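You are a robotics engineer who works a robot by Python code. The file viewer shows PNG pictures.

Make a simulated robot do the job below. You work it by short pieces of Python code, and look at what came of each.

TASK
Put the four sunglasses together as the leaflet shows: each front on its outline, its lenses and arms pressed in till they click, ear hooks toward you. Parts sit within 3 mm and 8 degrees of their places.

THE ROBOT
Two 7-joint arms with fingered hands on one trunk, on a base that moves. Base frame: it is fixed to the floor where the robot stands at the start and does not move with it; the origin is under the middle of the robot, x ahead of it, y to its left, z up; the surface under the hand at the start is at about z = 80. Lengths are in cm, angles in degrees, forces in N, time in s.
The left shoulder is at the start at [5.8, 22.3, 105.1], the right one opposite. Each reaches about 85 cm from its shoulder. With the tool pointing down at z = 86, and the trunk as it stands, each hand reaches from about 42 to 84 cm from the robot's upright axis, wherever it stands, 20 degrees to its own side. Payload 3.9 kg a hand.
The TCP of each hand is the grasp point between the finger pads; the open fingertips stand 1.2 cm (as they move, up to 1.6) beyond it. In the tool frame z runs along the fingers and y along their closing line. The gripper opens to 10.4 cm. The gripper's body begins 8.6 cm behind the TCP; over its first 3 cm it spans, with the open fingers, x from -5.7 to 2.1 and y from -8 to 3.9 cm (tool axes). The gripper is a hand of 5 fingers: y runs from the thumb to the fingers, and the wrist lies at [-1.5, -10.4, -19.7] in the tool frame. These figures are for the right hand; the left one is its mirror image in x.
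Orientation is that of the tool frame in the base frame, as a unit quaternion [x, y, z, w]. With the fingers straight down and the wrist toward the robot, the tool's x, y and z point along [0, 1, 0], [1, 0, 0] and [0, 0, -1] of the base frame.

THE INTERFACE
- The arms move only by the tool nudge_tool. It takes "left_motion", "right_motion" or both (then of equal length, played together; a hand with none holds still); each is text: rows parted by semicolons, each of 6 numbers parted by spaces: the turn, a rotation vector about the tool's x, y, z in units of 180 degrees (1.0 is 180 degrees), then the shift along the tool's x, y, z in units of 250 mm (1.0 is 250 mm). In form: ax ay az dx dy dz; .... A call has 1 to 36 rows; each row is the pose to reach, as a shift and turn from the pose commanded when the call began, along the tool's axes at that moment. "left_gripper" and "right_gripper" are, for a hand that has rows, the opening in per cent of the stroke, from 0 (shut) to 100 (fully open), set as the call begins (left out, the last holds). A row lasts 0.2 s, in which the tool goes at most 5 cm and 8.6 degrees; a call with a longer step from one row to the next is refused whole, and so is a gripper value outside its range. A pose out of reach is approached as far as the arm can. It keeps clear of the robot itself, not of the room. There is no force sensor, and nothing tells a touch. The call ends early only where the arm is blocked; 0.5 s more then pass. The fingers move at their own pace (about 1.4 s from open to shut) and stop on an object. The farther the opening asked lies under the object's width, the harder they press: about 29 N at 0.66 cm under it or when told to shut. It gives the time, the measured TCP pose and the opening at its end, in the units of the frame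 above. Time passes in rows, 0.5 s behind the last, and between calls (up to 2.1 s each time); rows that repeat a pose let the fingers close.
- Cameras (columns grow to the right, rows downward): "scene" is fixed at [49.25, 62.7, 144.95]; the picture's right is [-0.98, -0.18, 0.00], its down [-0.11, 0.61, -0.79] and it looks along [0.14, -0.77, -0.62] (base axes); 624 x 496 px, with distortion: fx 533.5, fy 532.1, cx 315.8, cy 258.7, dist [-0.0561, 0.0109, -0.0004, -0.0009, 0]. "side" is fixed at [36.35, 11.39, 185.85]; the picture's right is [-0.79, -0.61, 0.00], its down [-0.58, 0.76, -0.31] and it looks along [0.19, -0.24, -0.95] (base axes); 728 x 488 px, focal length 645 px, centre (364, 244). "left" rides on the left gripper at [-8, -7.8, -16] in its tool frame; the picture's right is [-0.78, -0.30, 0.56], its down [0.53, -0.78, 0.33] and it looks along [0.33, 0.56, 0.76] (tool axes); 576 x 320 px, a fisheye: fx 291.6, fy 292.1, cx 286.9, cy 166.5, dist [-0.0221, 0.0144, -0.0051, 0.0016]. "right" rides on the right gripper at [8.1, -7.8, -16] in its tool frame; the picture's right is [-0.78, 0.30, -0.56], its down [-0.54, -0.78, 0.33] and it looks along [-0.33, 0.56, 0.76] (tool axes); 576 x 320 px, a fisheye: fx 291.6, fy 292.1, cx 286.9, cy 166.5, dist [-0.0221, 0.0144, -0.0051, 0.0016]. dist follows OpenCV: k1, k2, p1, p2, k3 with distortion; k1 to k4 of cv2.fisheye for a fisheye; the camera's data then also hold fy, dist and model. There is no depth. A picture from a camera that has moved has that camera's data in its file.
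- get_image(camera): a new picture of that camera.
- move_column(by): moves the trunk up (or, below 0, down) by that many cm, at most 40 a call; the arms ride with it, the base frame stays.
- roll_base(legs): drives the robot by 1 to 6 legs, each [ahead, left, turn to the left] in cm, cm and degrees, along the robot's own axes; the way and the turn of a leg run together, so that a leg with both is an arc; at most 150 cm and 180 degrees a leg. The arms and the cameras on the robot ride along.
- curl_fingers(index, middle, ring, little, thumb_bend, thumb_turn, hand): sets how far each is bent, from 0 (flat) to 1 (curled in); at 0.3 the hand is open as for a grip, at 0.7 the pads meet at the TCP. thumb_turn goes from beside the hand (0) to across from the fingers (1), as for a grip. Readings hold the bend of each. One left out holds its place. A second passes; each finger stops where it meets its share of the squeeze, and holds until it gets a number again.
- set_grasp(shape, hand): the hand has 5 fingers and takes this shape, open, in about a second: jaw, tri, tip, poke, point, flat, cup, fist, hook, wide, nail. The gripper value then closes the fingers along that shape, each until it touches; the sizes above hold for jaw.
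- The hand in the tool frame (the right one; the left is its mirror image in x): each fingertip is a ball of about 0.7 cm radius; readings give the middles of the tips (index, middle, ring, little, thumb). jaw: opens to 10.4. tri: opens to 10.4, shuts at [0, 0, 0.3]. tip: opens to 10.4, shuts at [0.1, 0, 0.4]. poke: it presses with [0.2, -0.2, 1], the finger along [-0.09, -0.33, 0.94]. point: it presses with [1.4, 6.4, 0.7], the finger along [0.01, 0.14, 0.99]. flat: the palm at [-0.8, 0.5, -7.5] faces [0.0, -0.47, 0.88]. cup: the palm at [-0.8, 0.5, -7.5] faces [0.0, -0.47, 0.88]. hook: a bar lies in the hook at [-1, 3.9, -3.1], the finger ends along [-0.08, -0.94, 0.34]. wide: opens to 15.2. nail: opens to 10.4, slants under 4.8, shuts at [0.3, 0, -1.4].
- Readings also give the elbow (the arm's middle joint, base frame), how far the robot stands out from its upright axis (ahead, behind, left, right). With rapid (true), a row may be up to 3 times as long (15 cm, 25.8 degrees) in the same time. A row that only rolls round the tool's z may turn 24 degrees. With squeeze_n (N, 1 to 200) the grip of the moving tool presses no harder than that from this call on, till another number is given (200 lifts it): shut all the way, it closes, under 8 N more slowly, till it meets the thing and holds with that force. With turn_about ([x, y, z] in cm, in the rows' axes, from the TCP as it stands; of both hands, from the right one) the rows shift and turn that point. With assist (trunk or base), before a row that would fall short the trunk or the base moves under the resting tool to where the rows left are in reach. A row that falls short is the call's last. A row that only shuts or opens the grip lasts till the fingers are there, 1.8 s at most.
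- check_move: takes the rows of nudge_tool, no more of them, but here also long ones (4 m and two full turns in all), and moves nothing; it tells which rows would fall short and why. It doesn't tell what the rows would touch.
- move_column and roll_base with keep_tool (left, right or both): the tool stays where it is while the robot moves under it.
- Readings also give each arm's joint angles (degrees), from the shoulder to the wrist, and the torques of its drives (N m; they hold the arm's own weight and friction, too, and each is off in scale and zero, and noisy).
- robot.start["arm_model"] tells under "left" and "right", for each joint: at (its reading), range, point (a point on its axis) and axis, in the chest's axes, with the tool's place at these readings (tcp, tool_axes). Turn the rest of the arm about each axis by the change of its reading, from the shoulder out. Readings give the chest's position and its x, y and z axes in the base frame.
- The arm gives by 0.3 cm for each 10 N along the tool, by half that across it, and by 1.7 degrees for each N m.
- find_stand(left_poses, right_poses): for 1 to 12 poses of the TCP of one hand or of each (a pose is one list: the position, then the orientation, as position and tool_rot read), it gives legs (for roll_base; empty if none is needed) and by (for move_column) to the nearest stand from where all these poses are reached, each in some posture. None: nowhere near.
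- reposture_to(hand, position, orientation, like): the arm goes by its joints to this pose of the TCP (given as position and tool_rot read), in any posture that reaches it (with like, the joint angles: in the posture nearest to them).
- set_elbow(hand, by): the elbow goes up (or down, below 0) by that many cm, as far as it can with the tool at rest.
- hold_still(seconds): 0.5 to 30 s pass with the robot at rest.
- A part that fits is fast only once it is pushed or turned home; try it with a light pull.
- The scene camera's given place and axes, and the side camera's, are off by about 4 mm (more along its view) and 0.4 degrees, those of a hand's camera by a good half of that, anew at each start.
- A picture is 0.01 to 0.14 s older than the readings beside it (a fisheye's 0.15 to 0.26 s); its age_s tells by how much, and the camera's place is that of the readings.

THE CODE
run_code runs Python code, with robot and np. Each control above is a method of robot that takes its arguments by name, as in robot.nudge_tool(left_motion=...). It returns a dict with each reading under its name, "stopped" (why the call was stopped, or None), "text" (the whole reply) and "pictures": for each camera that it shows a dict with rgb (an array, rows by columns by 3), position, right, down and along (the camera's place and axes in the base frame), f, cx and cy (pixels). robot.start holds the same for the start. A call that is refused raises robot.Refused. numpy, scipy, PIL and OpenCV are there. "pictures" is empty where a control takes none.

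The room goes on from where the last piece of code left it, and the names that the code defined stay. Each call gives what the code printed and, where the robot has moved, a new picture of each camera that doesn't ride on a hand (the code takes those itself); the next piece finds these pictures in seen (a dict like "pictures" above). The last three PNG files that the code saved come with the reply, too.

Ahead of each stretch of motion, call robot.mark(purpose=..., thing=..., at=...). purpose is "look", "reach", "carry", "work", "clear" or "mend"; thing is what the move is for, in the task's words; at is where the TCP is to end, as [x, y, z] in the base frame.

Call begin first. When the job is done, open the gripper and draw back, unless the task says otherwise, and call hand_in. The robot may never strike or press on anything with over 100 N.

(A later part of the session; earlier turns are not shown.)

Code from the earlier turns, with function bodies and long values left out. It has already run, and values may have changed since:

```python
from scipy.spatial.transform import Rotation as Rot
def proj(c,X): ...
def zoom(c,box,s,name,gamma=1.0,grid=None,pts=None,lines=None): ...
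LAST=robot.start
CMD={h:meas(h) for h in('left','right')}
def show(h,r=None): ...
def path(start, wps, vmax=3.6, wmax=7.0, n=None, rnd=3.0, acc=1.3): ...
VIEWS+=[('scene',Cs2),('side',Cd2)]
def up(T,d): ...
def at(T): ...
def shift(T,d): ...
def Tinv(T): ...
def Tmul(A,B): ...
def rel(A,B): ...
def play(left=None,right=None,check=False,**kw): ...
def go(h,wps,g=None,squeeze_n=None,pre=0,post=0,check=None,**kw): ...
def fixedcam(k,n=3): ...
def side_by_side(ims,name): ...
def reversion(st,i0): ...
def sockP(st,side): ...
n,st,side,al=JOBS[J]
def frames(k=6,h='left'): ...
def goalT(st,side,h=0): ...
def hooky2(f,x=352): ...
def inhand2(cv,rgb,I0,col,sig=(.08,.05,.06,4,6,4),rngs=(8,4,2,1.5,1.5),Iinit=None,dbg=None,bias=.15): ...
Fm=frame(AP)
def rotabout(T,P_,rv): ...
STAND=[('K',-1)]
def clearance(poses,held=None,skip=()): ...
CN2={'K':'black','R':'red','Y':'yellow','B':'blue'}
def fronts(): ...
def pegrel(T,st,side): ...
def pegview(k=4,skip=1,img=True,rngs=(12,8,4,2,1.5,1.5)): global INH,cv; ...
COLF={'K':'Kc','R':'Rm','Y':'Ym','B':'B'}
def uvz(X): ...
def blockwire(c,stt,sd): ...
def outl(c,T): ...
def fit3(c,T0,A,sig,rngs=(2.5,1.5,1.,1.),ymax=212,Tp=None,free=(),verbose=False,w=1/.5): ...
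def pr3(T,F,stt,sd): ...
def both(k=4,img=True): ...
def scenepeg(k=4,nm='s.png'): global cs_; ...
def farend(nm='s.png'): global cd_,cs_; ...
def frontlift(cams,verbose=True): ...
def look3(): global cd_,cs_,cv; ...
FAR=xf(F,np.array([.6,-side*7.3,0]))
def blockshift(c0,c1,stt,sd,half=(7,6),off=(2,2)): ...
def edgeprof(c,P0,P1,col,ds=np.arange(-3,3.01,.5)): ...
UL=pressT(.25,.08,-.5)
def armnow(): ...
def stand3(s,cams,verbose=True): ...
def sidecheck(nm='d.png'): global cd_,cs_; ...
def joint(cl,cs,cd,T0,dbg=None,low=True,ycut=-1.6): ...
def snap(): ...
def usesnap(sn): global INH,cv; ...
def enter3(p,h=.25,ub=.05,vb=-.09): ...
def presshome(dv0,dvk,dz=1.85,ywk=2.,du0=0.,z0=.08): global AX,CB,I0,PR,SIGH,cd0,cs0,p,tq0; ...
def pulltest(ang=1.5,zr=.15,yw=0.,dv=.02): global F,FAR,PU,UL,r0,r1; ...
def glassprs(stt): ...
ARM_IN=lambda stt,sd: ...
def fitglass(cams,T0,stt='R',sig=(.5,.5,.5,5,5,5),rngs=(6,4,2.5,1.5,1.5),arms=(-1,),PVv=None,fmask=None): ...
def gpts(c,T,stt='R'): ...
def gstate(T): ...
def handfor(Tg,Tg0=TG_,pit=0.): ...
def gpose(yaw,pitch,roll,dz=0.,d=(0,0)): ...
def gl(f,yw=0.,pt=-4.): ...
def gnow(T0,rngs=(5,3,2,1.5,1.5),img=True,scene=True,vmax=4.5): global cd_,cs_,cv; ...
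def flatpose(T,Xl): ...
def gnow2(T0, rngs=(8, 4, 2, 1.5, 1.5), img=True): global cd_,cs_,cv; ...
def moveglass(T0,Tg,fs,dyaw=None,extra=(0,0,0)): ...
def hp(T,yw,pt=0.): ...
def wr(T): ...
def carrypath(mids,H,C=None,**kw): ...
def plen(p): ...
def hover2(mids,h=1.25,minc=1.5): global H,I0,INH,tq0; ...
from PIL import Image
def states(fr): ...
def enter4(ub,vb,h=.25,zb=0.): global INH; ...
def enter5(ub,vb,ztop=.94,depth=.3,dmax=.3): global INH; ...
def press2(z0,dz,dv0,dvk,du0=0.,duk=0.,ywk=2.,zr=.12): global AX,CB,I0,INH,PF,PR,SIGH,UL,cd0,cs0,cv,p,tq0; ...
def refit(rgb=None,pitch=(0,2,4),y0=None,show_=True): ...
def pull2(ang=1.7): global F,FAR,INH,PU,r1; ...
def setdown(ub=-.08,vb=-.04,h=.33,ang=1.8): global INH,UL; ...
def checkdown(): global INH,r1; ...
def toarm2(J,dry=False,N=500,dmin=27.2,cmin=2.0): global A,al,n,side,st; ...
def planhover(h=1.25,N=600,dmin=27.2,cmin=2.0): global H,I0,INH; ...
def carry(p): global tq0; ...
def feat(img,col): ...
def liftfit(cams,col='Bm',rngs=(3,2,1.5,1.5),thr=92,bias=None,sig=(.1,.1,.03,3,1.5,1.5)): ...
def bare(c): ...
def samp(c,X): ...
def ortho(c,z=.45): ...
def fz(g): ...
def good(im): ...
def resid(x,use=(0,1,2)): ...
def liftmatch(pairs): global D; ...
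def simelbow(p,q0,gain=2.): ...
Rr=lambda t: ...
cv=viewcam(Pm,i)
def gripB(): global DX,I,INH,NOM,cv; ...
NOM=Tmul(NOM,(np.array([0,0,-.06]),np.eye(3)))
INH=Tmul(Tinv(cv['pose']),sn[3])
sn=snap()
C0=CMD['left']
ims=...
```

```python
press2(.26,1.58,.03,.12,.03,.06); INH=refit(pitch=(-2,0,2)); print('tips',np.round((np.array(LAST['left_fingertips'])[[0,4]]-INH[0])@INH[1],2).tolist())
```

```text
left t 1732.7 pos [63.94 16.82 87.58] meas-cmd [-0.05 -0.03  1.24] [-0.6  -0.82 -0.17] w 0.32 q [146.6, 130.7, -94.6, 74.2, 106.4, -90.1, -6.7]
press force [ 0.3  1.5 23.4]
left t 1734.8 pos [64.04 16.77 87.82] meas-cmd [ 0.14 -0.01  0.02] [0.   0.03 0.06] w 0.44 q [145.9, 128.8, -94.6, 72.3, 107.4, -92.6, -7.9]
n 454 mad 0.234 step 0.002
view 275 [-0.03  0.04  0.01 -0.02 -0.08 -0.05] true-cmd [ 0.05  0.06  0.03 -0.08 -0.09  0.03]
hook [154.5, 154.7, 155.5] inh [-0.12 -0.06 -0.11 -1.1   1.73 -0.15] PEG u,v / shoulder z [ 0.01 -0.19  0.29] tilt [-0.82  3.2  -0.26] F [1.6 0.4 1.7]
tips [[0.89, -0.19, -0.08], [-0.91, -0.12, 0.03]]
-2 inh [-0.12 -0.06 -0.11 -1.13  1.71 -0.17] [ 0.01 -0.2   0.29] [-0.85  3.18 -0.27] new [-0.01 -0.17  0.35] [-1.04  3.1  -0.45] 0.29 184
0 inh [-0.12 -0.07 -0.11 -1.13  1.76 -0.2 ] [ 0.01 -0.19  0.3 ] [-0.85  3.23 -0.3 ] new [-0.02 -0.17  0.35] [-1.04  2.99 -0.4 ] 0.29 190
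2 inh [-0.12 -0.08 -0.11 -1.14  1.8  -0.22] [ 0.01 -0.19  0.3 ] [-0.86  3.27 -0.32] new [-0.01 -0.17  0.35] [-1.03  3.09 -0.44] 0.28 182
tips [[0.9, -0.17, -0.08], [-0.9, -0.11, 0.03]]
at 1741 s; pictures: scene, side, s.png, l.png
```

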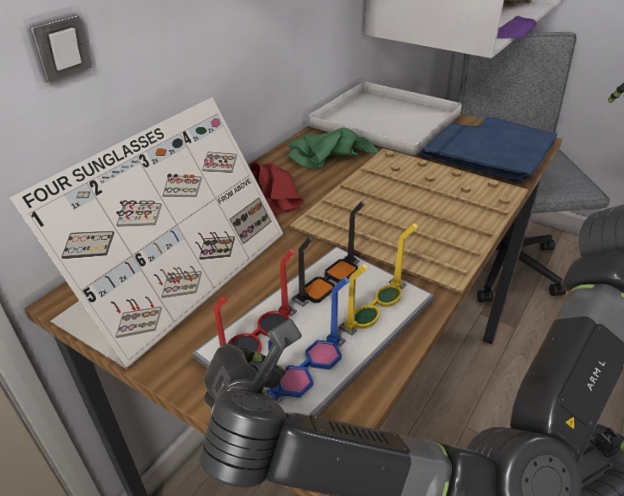

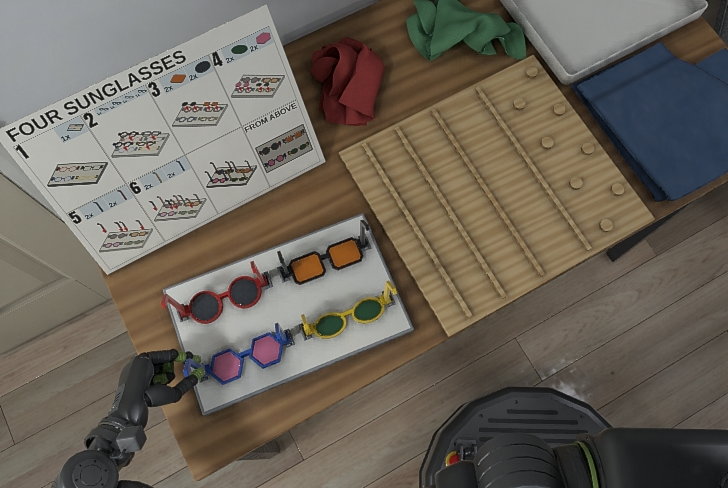

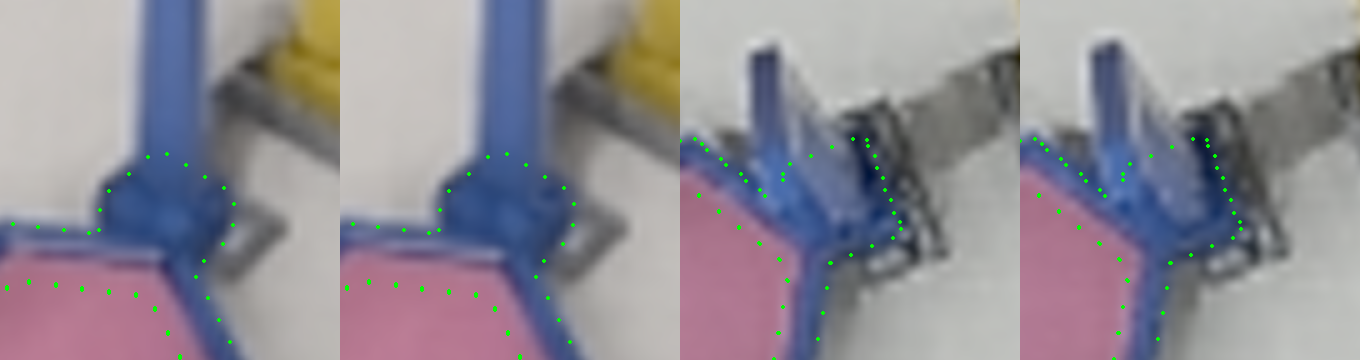

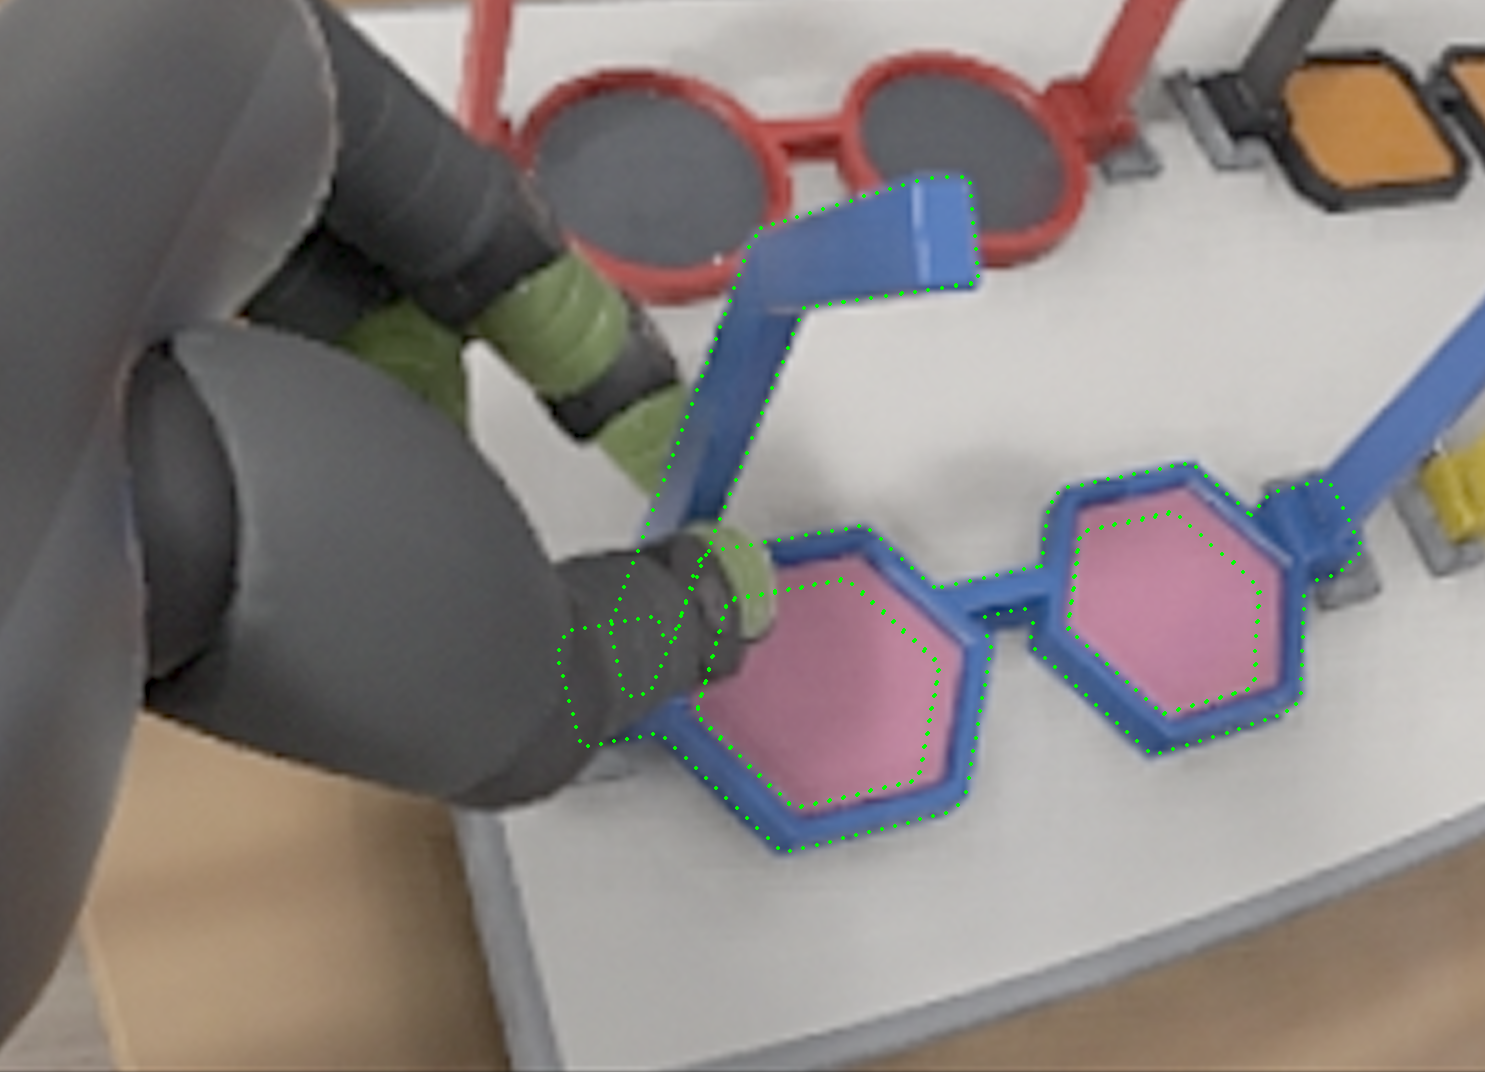

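```python
pull2(1.7)
```

```text
left t 1742.4 pos [63.99 16.58 88.18] meas-cmd [ 0.19 -0.04 -0.04] [-0.06  0.18  0.02] w 0.4 q [146.2, 128.7, -93.7, 74.2, 105.9, -92.9, -6.9]
n 259 mad 0.126 step 0.0
view 276 [-0.06 -0.01 -0.06  0.08 -0.02 -0.06] true-cmd [ 0.18 -0.03  0.04  0.01  0.08 -0.11]
-3 inh [-0.2  -0.04 -0.07 -0.53  0.57  4.11] [-0.3  -0.13  0.71] [1.49 2.11 4.21] new [-0.3  -0.12  0.87] [1.09 3.   3.76] 0.3 171
0 inh [-0.19 -0.07 -0.07 -0.52  0.96  3.91] [-0.27 -0.13  0.73] [1.5  2.5  4.02] new [-0.3  -0.12  0.88] [1.05 3.05 3.7 ] 0.29 169
3 inh [-0.08 -0.28 -0.1  -0.65 -4.39  3.  ] [-0.08 -0.2   0.94] [ 1.37 -2.83  3.01] new [-0.25 -0.09  0.92] [1.35 1.62 3.4 ] 0.25 146
F [1.5 1.  0.7]
tips [[0.95, 0.12, 0.01], [-0.97, 0.07, -0.04]]
rest other arm [ 0.02 -0.12  0.06 -0.58  2.15  0.11]
pull other arm [ 0.2  -0.09  0.02  2.58  5.3   4.85]
at 1747 s; pictures: scene, side, l.png, s.png
```

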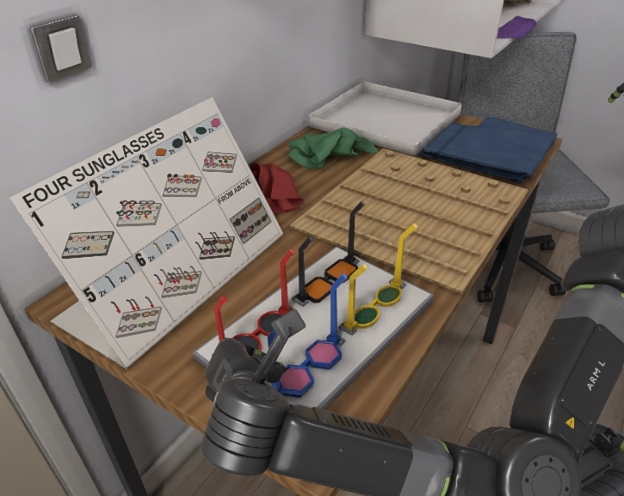

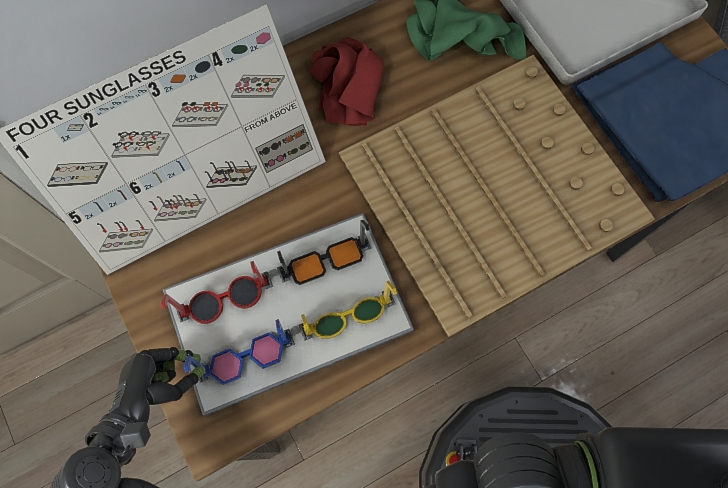

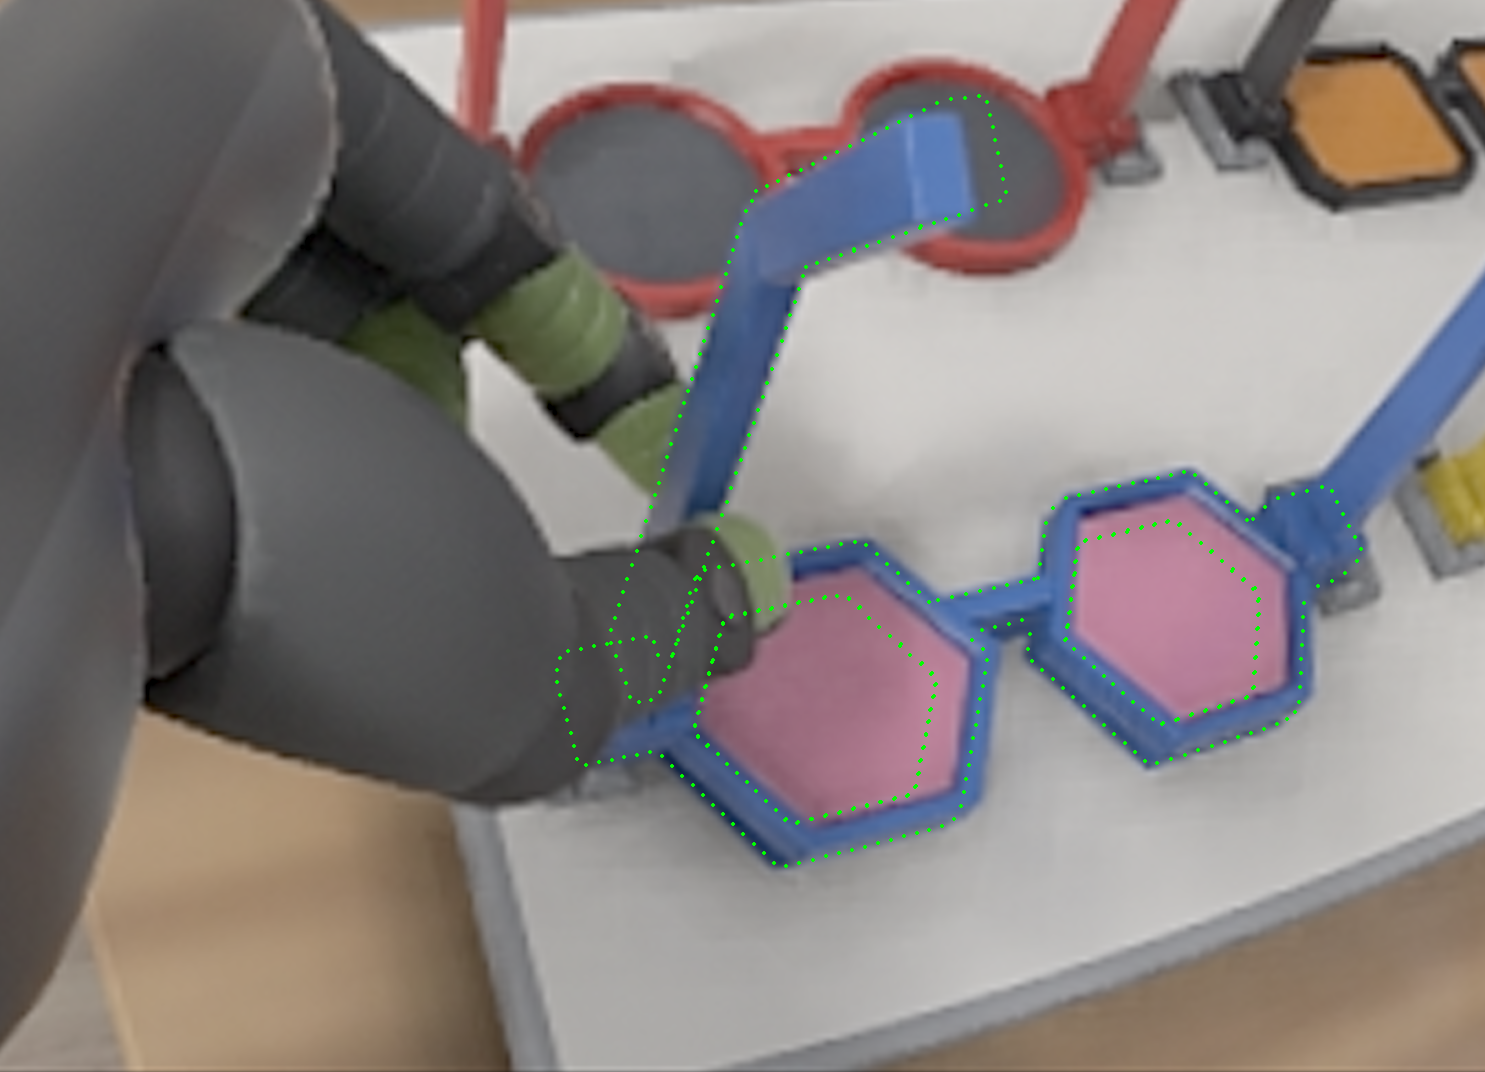

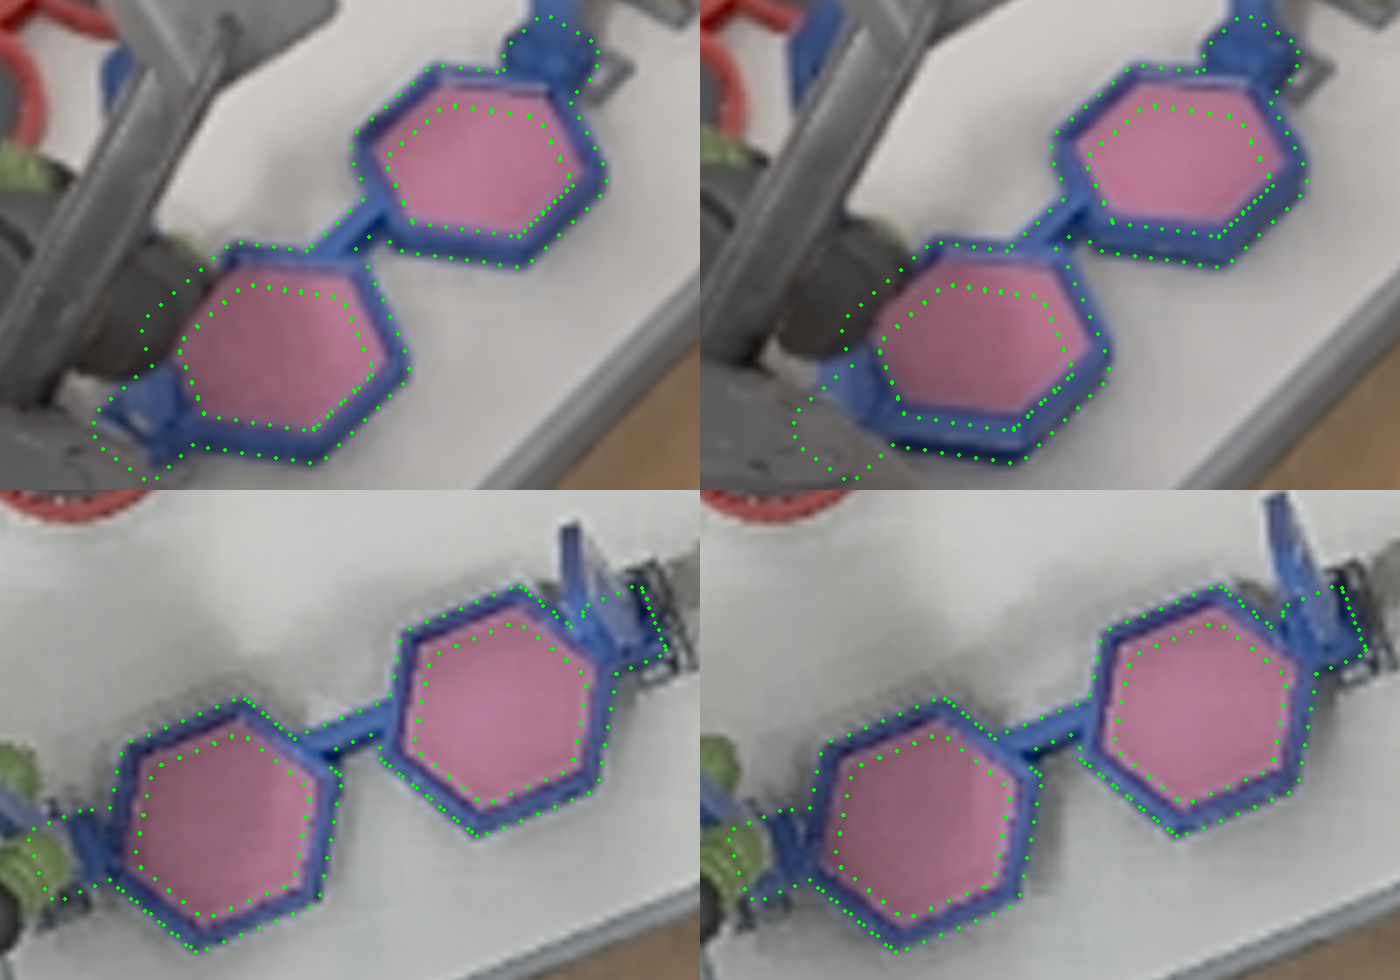

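```python
INH=Tmul(NOM,(np.array([-.19,-.06,-.08]),Rot.from_rotvec(np.radians([-.5,.8,4.])).as_matrix()))
def setdown2(ub,vb,zend):
    global INH,UL
    a=hooky2(frames(1)[0],345)
    for k in range(10):
        fb=frames(1)[0]; b=hooky2(fb,345)
        if abs(a-b)<.5: break
        a=b
    I=inhand2(cv,fb['rgb'],(INH[0],INH[1]),COLF[st],sig=(.06,.06,.04,4,6,4),rngs=(12,7,3,1.5,1.5)); T=Tmul(cv['pose'],I); r=rel(T,goalT(st,side)); P=pegrel(T,st,side)
    roll=Fm@np.array([0,-r[5],0]); P2=pegrel(rotabout(T,T[0],roll),st,side); dl=Fm@np.array([ub-P2[0],vb-P2[1],0]); C0=CMD['left']
    assert np.linalg.norm(dl)<.45 and abs(r[5])<7,(P,r)
    L=lambda f:shift(rotabout(C0,T[0],roll*f),dl*f); ang=np.degrees((C0[0][2]-zend)/13.9); W=lambda f,g:rotabout(L(f),FAR,Fm@np.array([-side*ang*g,0,0]))
    robot.mark(purpose='work',thing=CN2[st]+' arm',at=at(W(1,1)))
    play(left=[W(.6,0),W(1,.1),W(1,.5),W(1,.85),W(1,1)]); UL=CMD['left']; INH=I
    print('hook',round(b,1),k,'peg',P,r[3:],'move',np.round(Fm.T@dl,2),round(ang,1)); show('left')
setdown2(0.,-.17,UL[0][2]); checkdown()
```

```text
hook 158.9 1 peg [-0.08 -0.19  0.68] [0.78 2.06 2.69] move [-0.15  0.02  0.  ] 1.7
left t 1752.0 pos [63.88 16.86 87.88] meas-cmd [ 0.11 -0.02  0.09] [ 0.1  -0.07 -0.24] w 0.48 q [147.6, 130.1, -94.0, 73.4, 107.2, -92.4, -9.3]
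n 279 mad 0.129 step 0.0
view 277 [-0.04 -0.01 -0.01  0.01  0.    0.  ] true-cmd [ 0.1  -0.07  0.04  0.16 -0.14 -0.18]
-2 inh [-0.16 -0.01 -0.04 -0.93  0.87  3.43] [-0.15 -0.15  0.23] [-0.36  2.47  0.72] new [-0.26 -0.07  0.24] [-0.06  3.21  1.3 ] 0.35 153
1 inh [-0.06 -0.19 -0.07 -1.03 -4.34  2.55] [ 0.02 -0.2   0.42] [-0.6  -2.72 -0.18] new [-0.19 -0.09  0.38] [-0.38  3.86  0.49] 0.34 147
tips [[0.92, 0.04, -0.02], [-0.99, -0.06, 0.07]]
at 1757 s; pictures: scene, side, l.png, s.png
```

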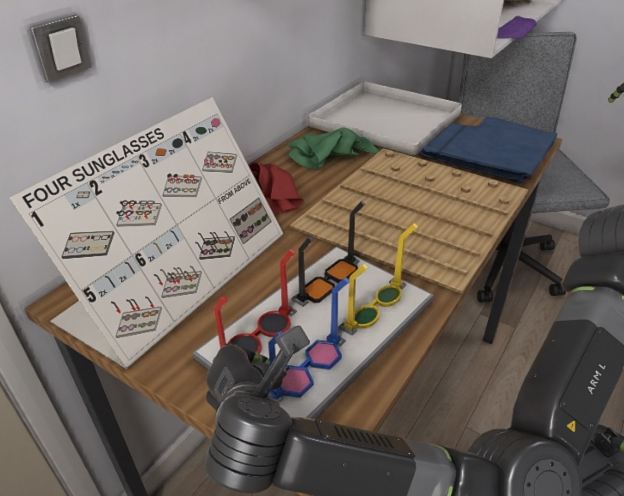

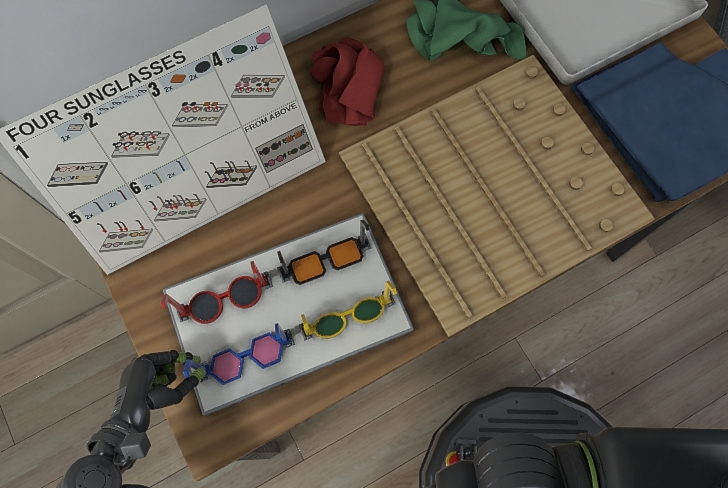

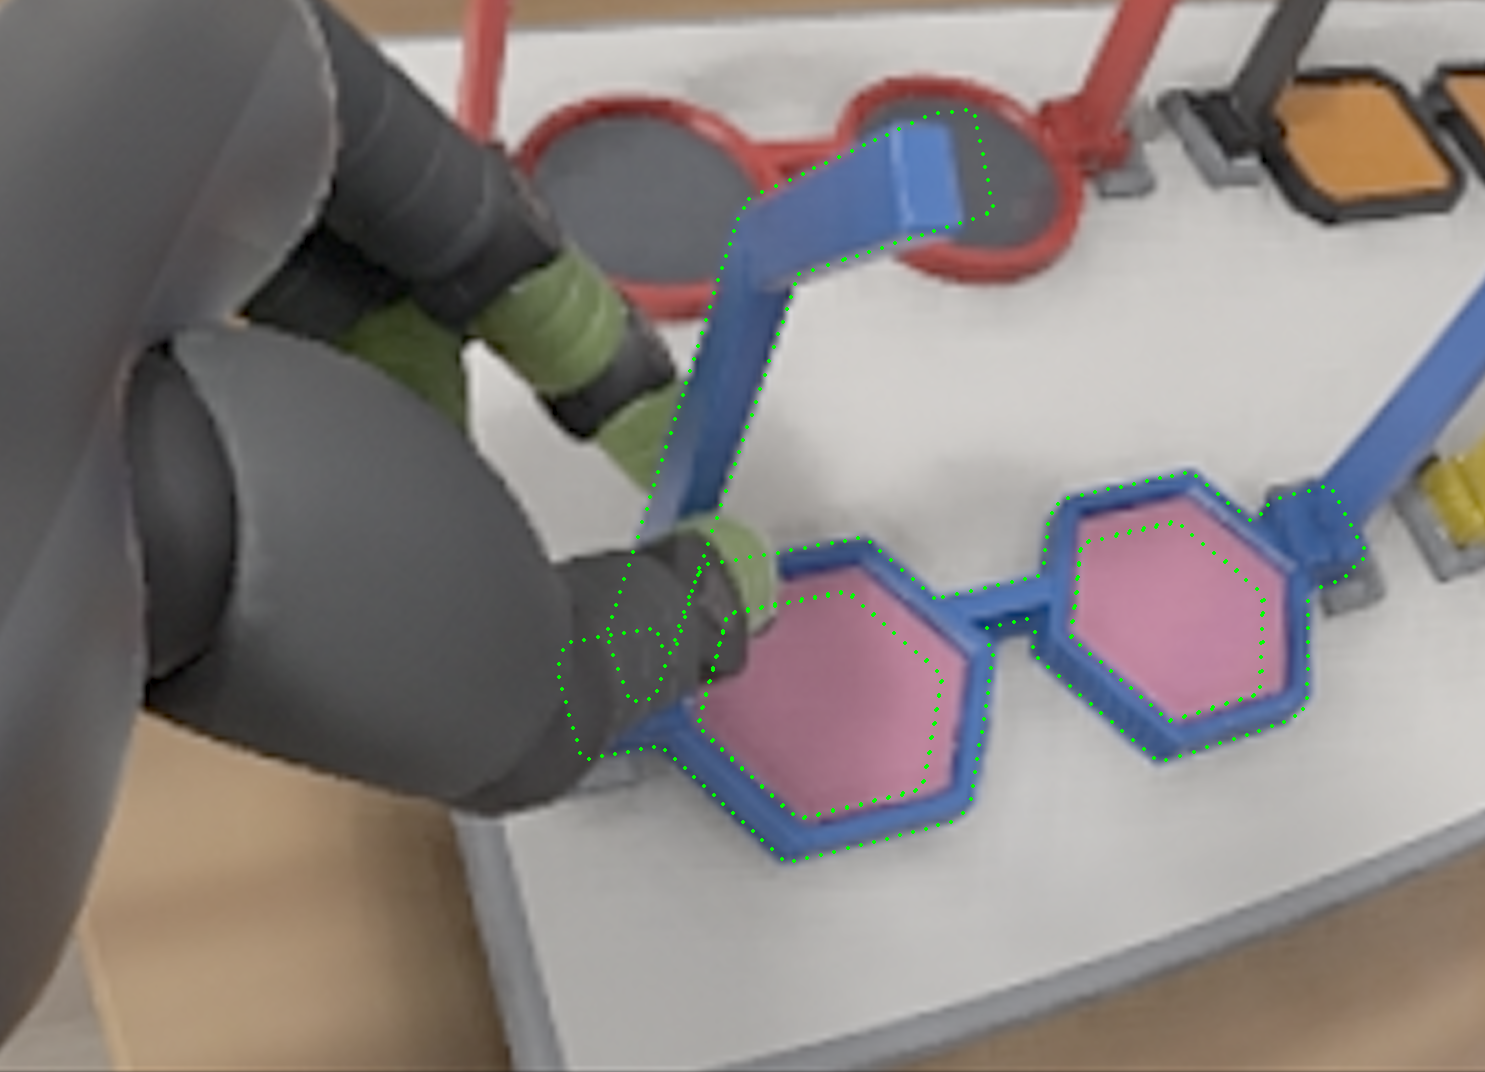

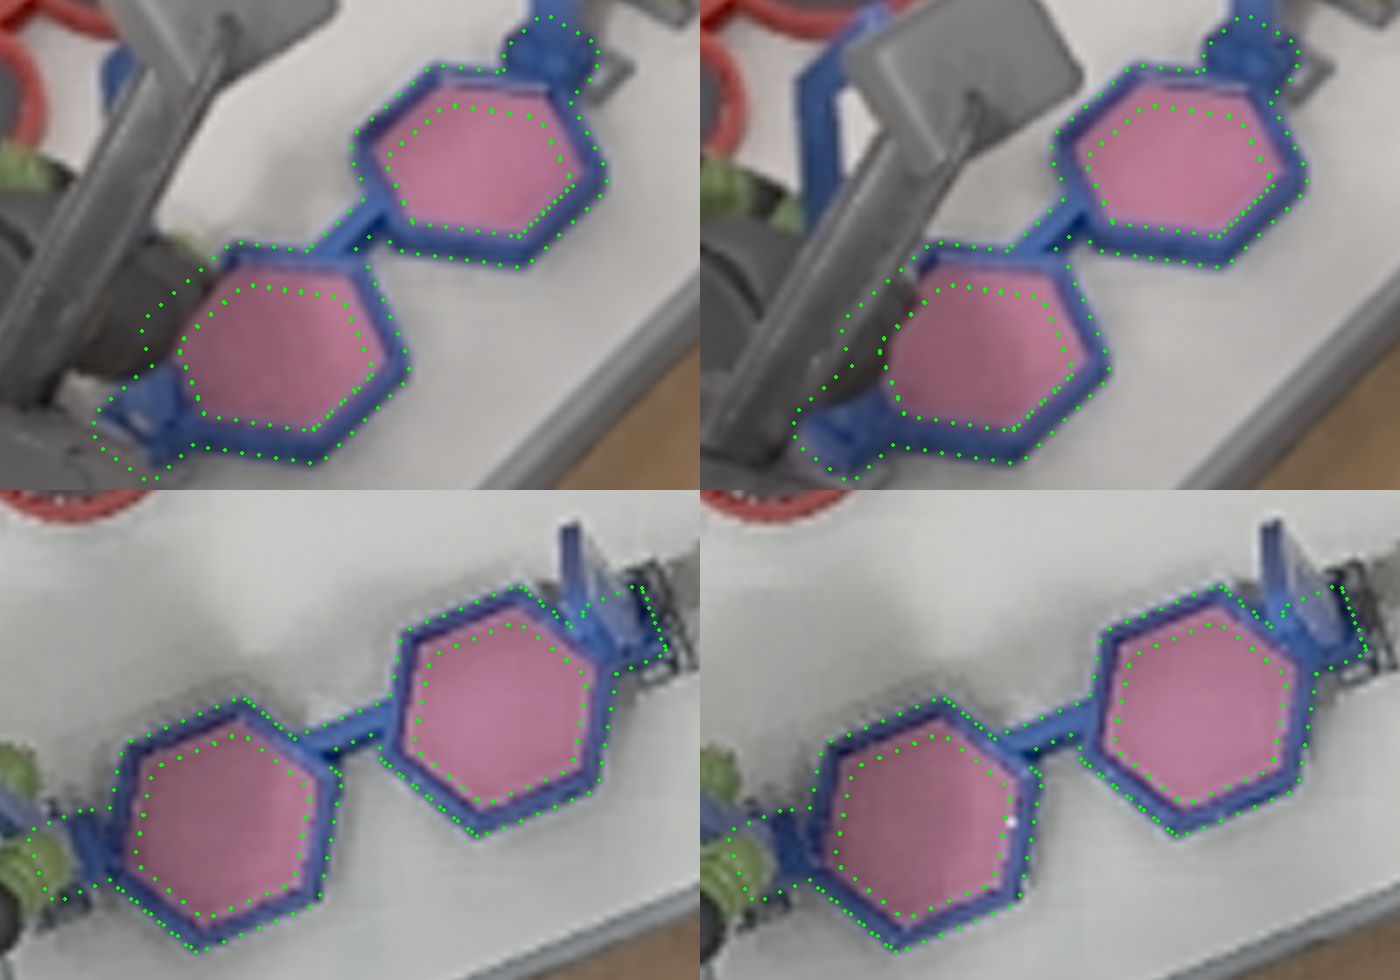

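```python
B=CMD['left']; W=[shift(B,Fm@np.array(d)) for d in([0,2.4,1.0],[-.6,5.0,5.0],[-4.5,7.5,14.0])]
print(clearance(path(B,W,vmax=2.4,acc=.6,rnd=1.2)))
robot.mark(purpose='clear',thing='blue arm',at=at(W[-1]))
go('left',W,g=100,pre=2,vmax=2.4,acc=.6,rnd=1.2,check=True); STAND.append((st,side)); reversion(st,len(VIEWS))
ids=fronts(); cs_=fixedcam('scene',6); cd_=fixedcam('side',6)
for s in STAND: stand3(s,[cs_,cd_])
a=zoom(cs_,(185,190,440,420),5,'a.png',.8); b=zoom(cd_,(150,200,425,425),5,'b.png',.8)
```

```text
(5.9, 0)
left t 1766.3 pos [ 63.81  25.55 101.9 ] meas-cmd [ 0.12 -0.08  0.11] [ 0.08 -0.15 -0.03] w 9.72 q [116.2, 116.2, -60.7, 48.1, 115.7, -106.8, -12.4]
fronts {'R': [0.01, 0.06, 0.12], 'K': [-0.02, -0.04, -0.28], 'B': [0.02, -0.04, 0.24], 'Y': [-0.04, -0.06, 0.03]}
('K', -1) z 0.32 +- 0.04 shift [-0.05  0.  ] tilt [-0.24  1.25  0.38]
('K', 1) z 0.32 +- 0.05 shift [-0.01 -0.01] tilt [-0.3   1.35  0.12]
('R', -1) z 0.22 +- 0.04 shift [0.01 0.01] tilt [ 0.11 -0.09  0.13]
('R', 1) z 0.15 +- 0.05 shift [0.03 0.03] tilt [-0.28  0.45  0.61]
('Y', -1) z 0.26 +- 0.03 shift [0.   0.01] tilt [-0.27  0.96 -0.02]
('Y', 1) z 0.28 +- 0.03 shift [-0.01  0.02] tilt [-0.81  0.97  0.05]
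('B', -1) z 0.31 +- 0.03 shift [ 0.05 -0.02] tilt [-0.68  3.08  0.04]
('B', 1) z 0.23 +- 0.03 shift [-0.02 -0.05] tilt [-0.06  3.39  0.02]
at 1777 s; pictures: scene, side, a.png, b.png
```

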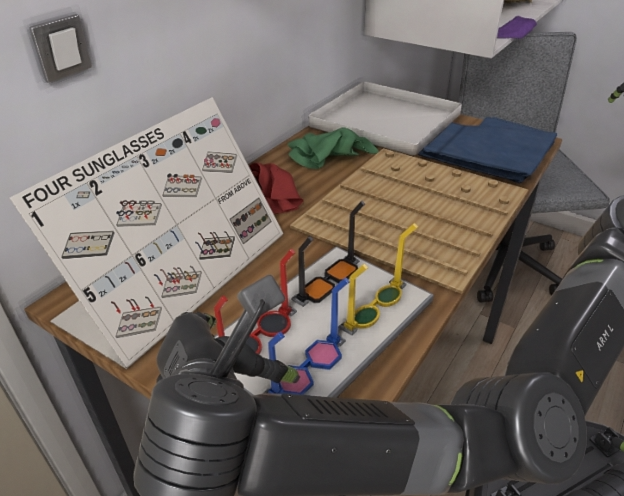

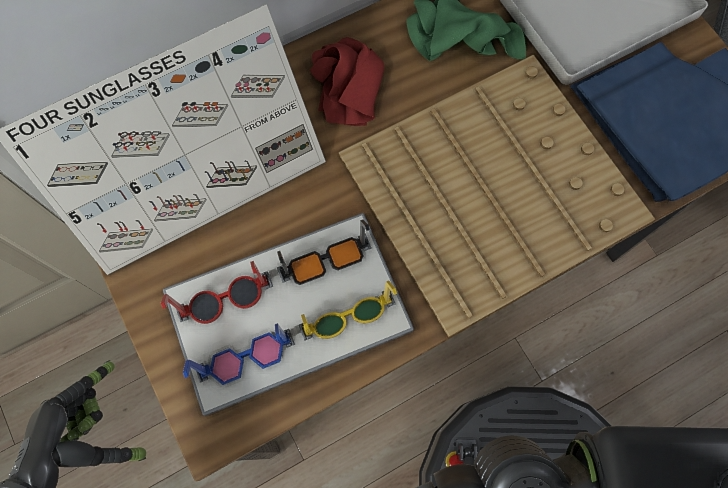

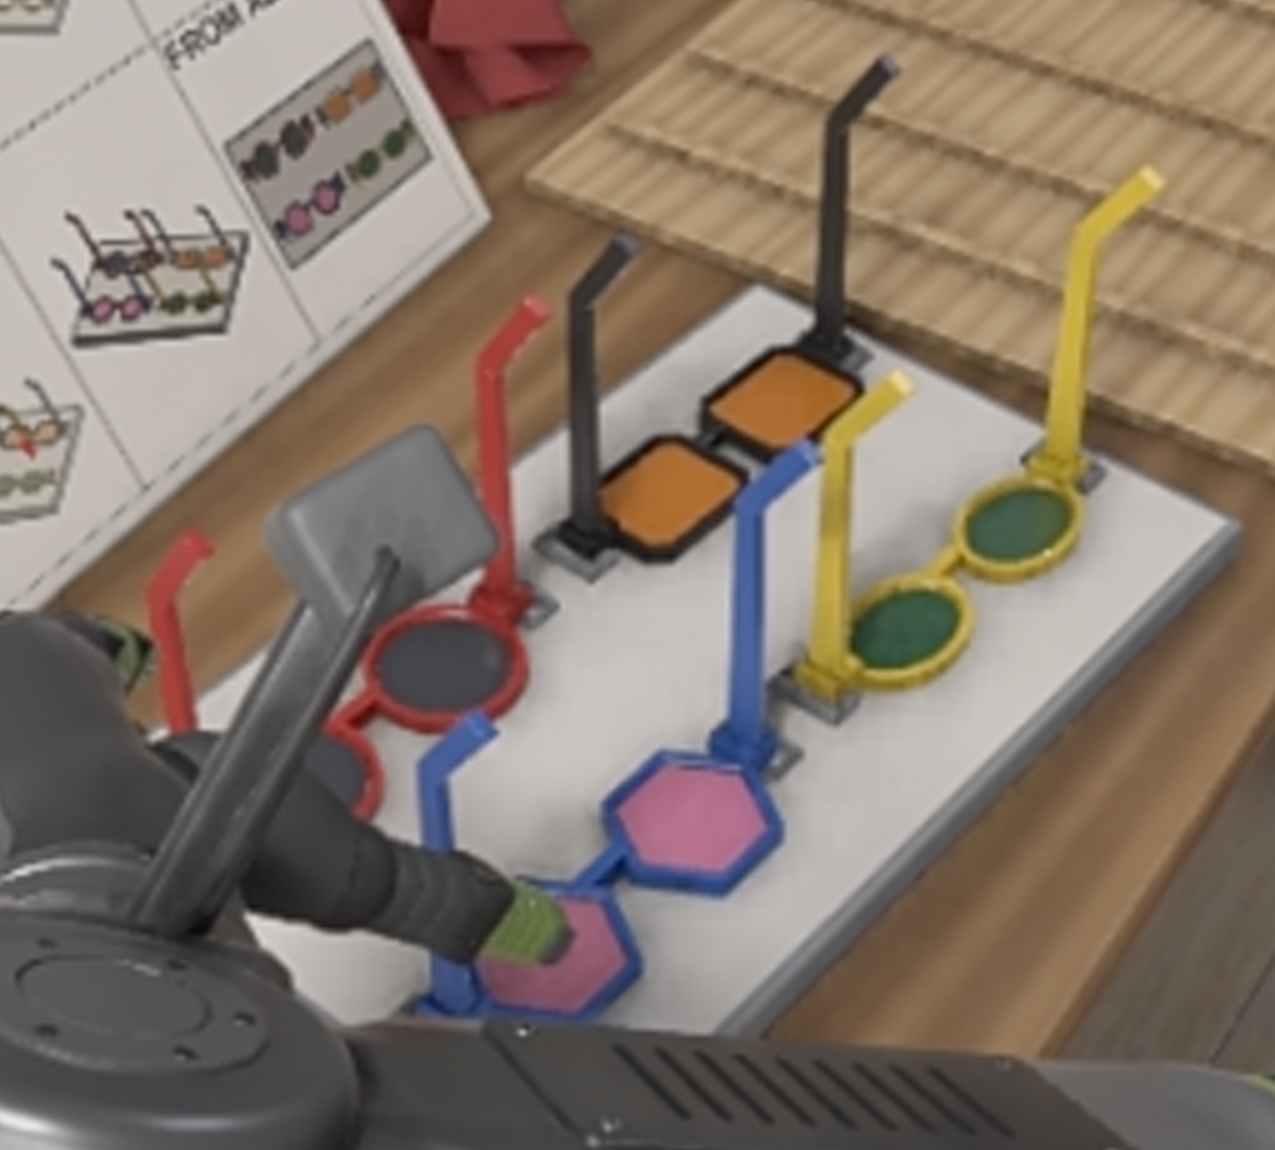

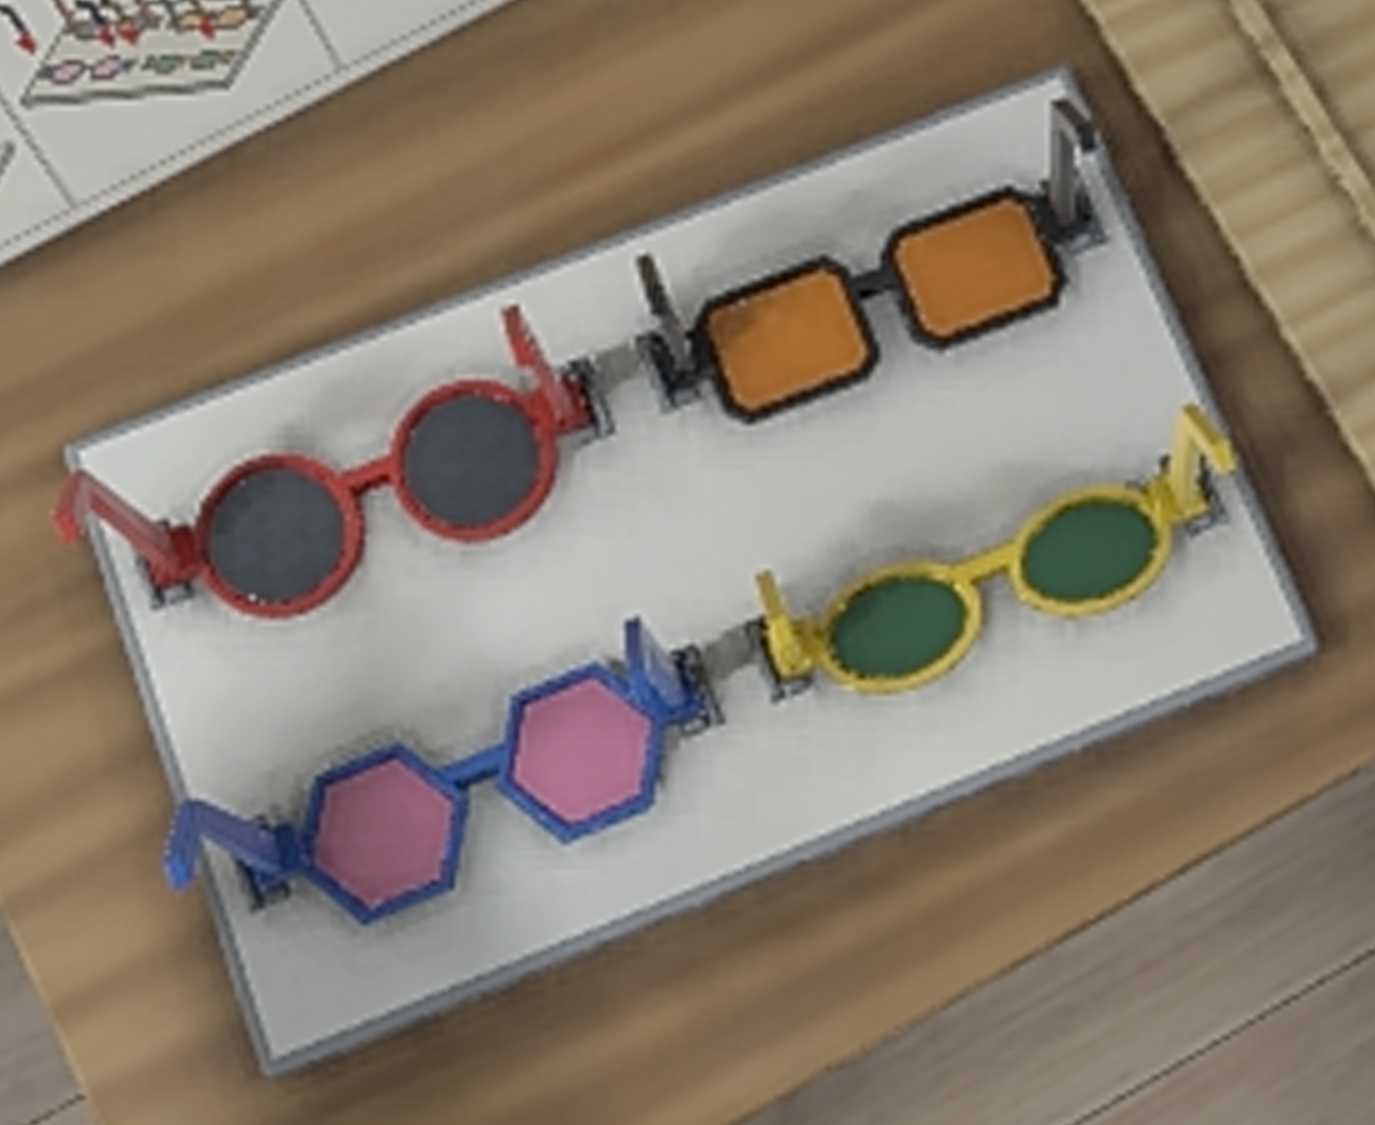

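```python
a0=np.asarray(robot.start['pictures']['side']['rgb'],float); a1=np.asarray(cd_['rgb'],float)
side_by_side([Image.fromarray(a0.astype(np.uint8)),Image.fromarray(np.clip(a1,0,255).astype(np.uint8))],'s.png')
fr=frames(4); im=np.mean([f['rgb'] for f in fr],0); Image.fromarray(im.astype(np.uint8)).crop((180,100,576,320)).resize((1584,880),Image.BICUBIC).save('l.png')
print(LAST['left_gripper_width'],LAST['right_gripper_width'],LAST['left_position'],LAST['right_position'])
```

```text
9.72 9.11 [63.81, 25.55, 101.9] [-1.79, -64.54, 95.14]
at 1781 s; pictures: s.png, l.png
```

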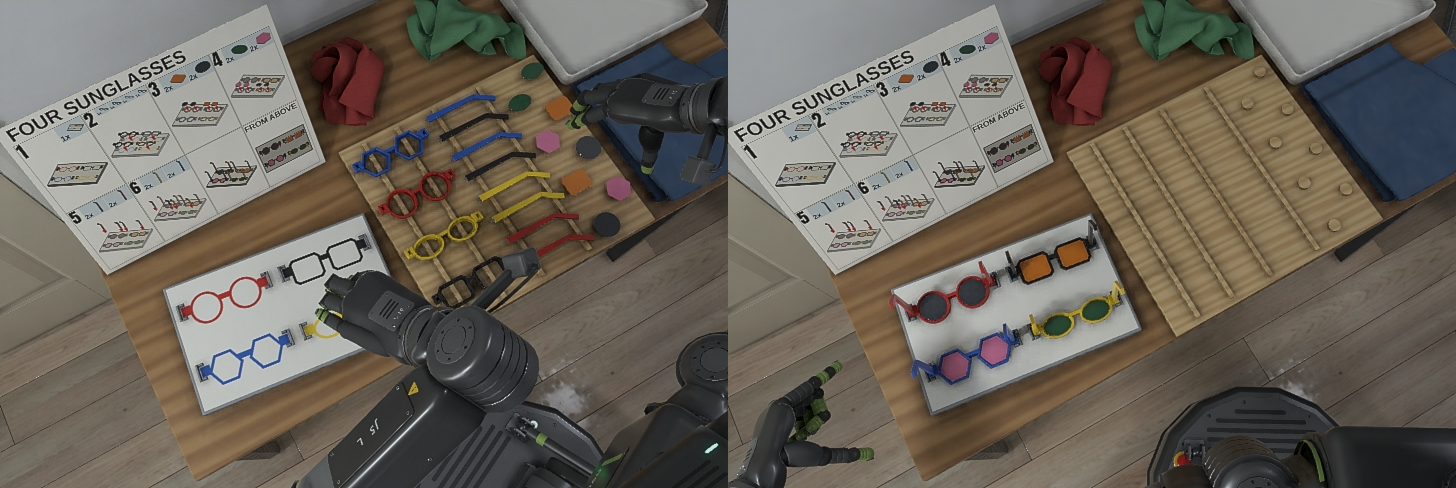

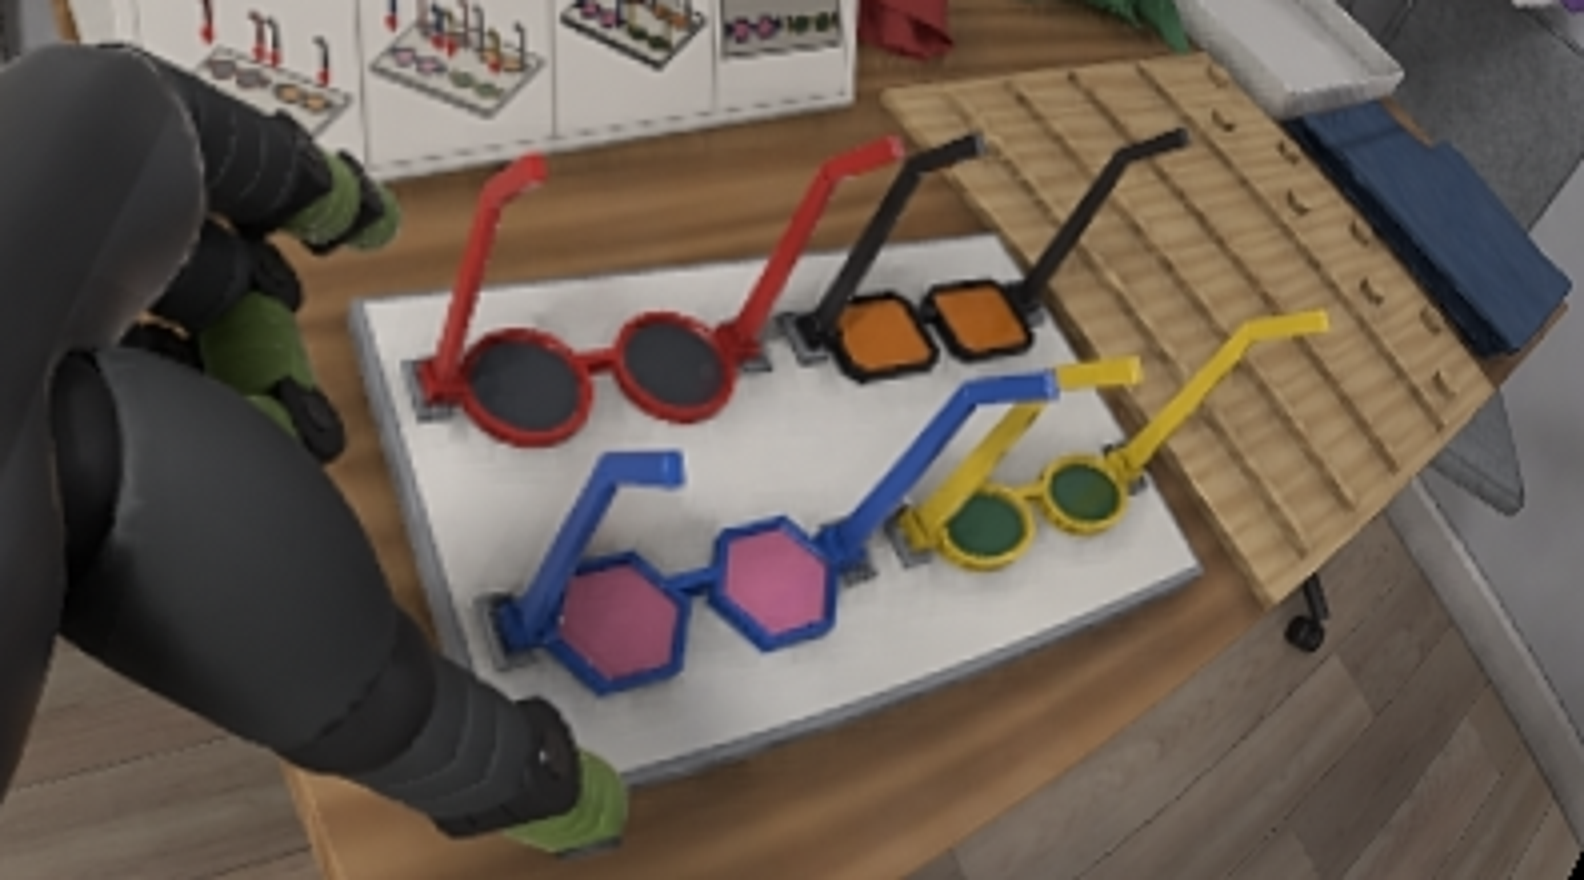

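Request:
hand_in()

```text
Handed in.
```

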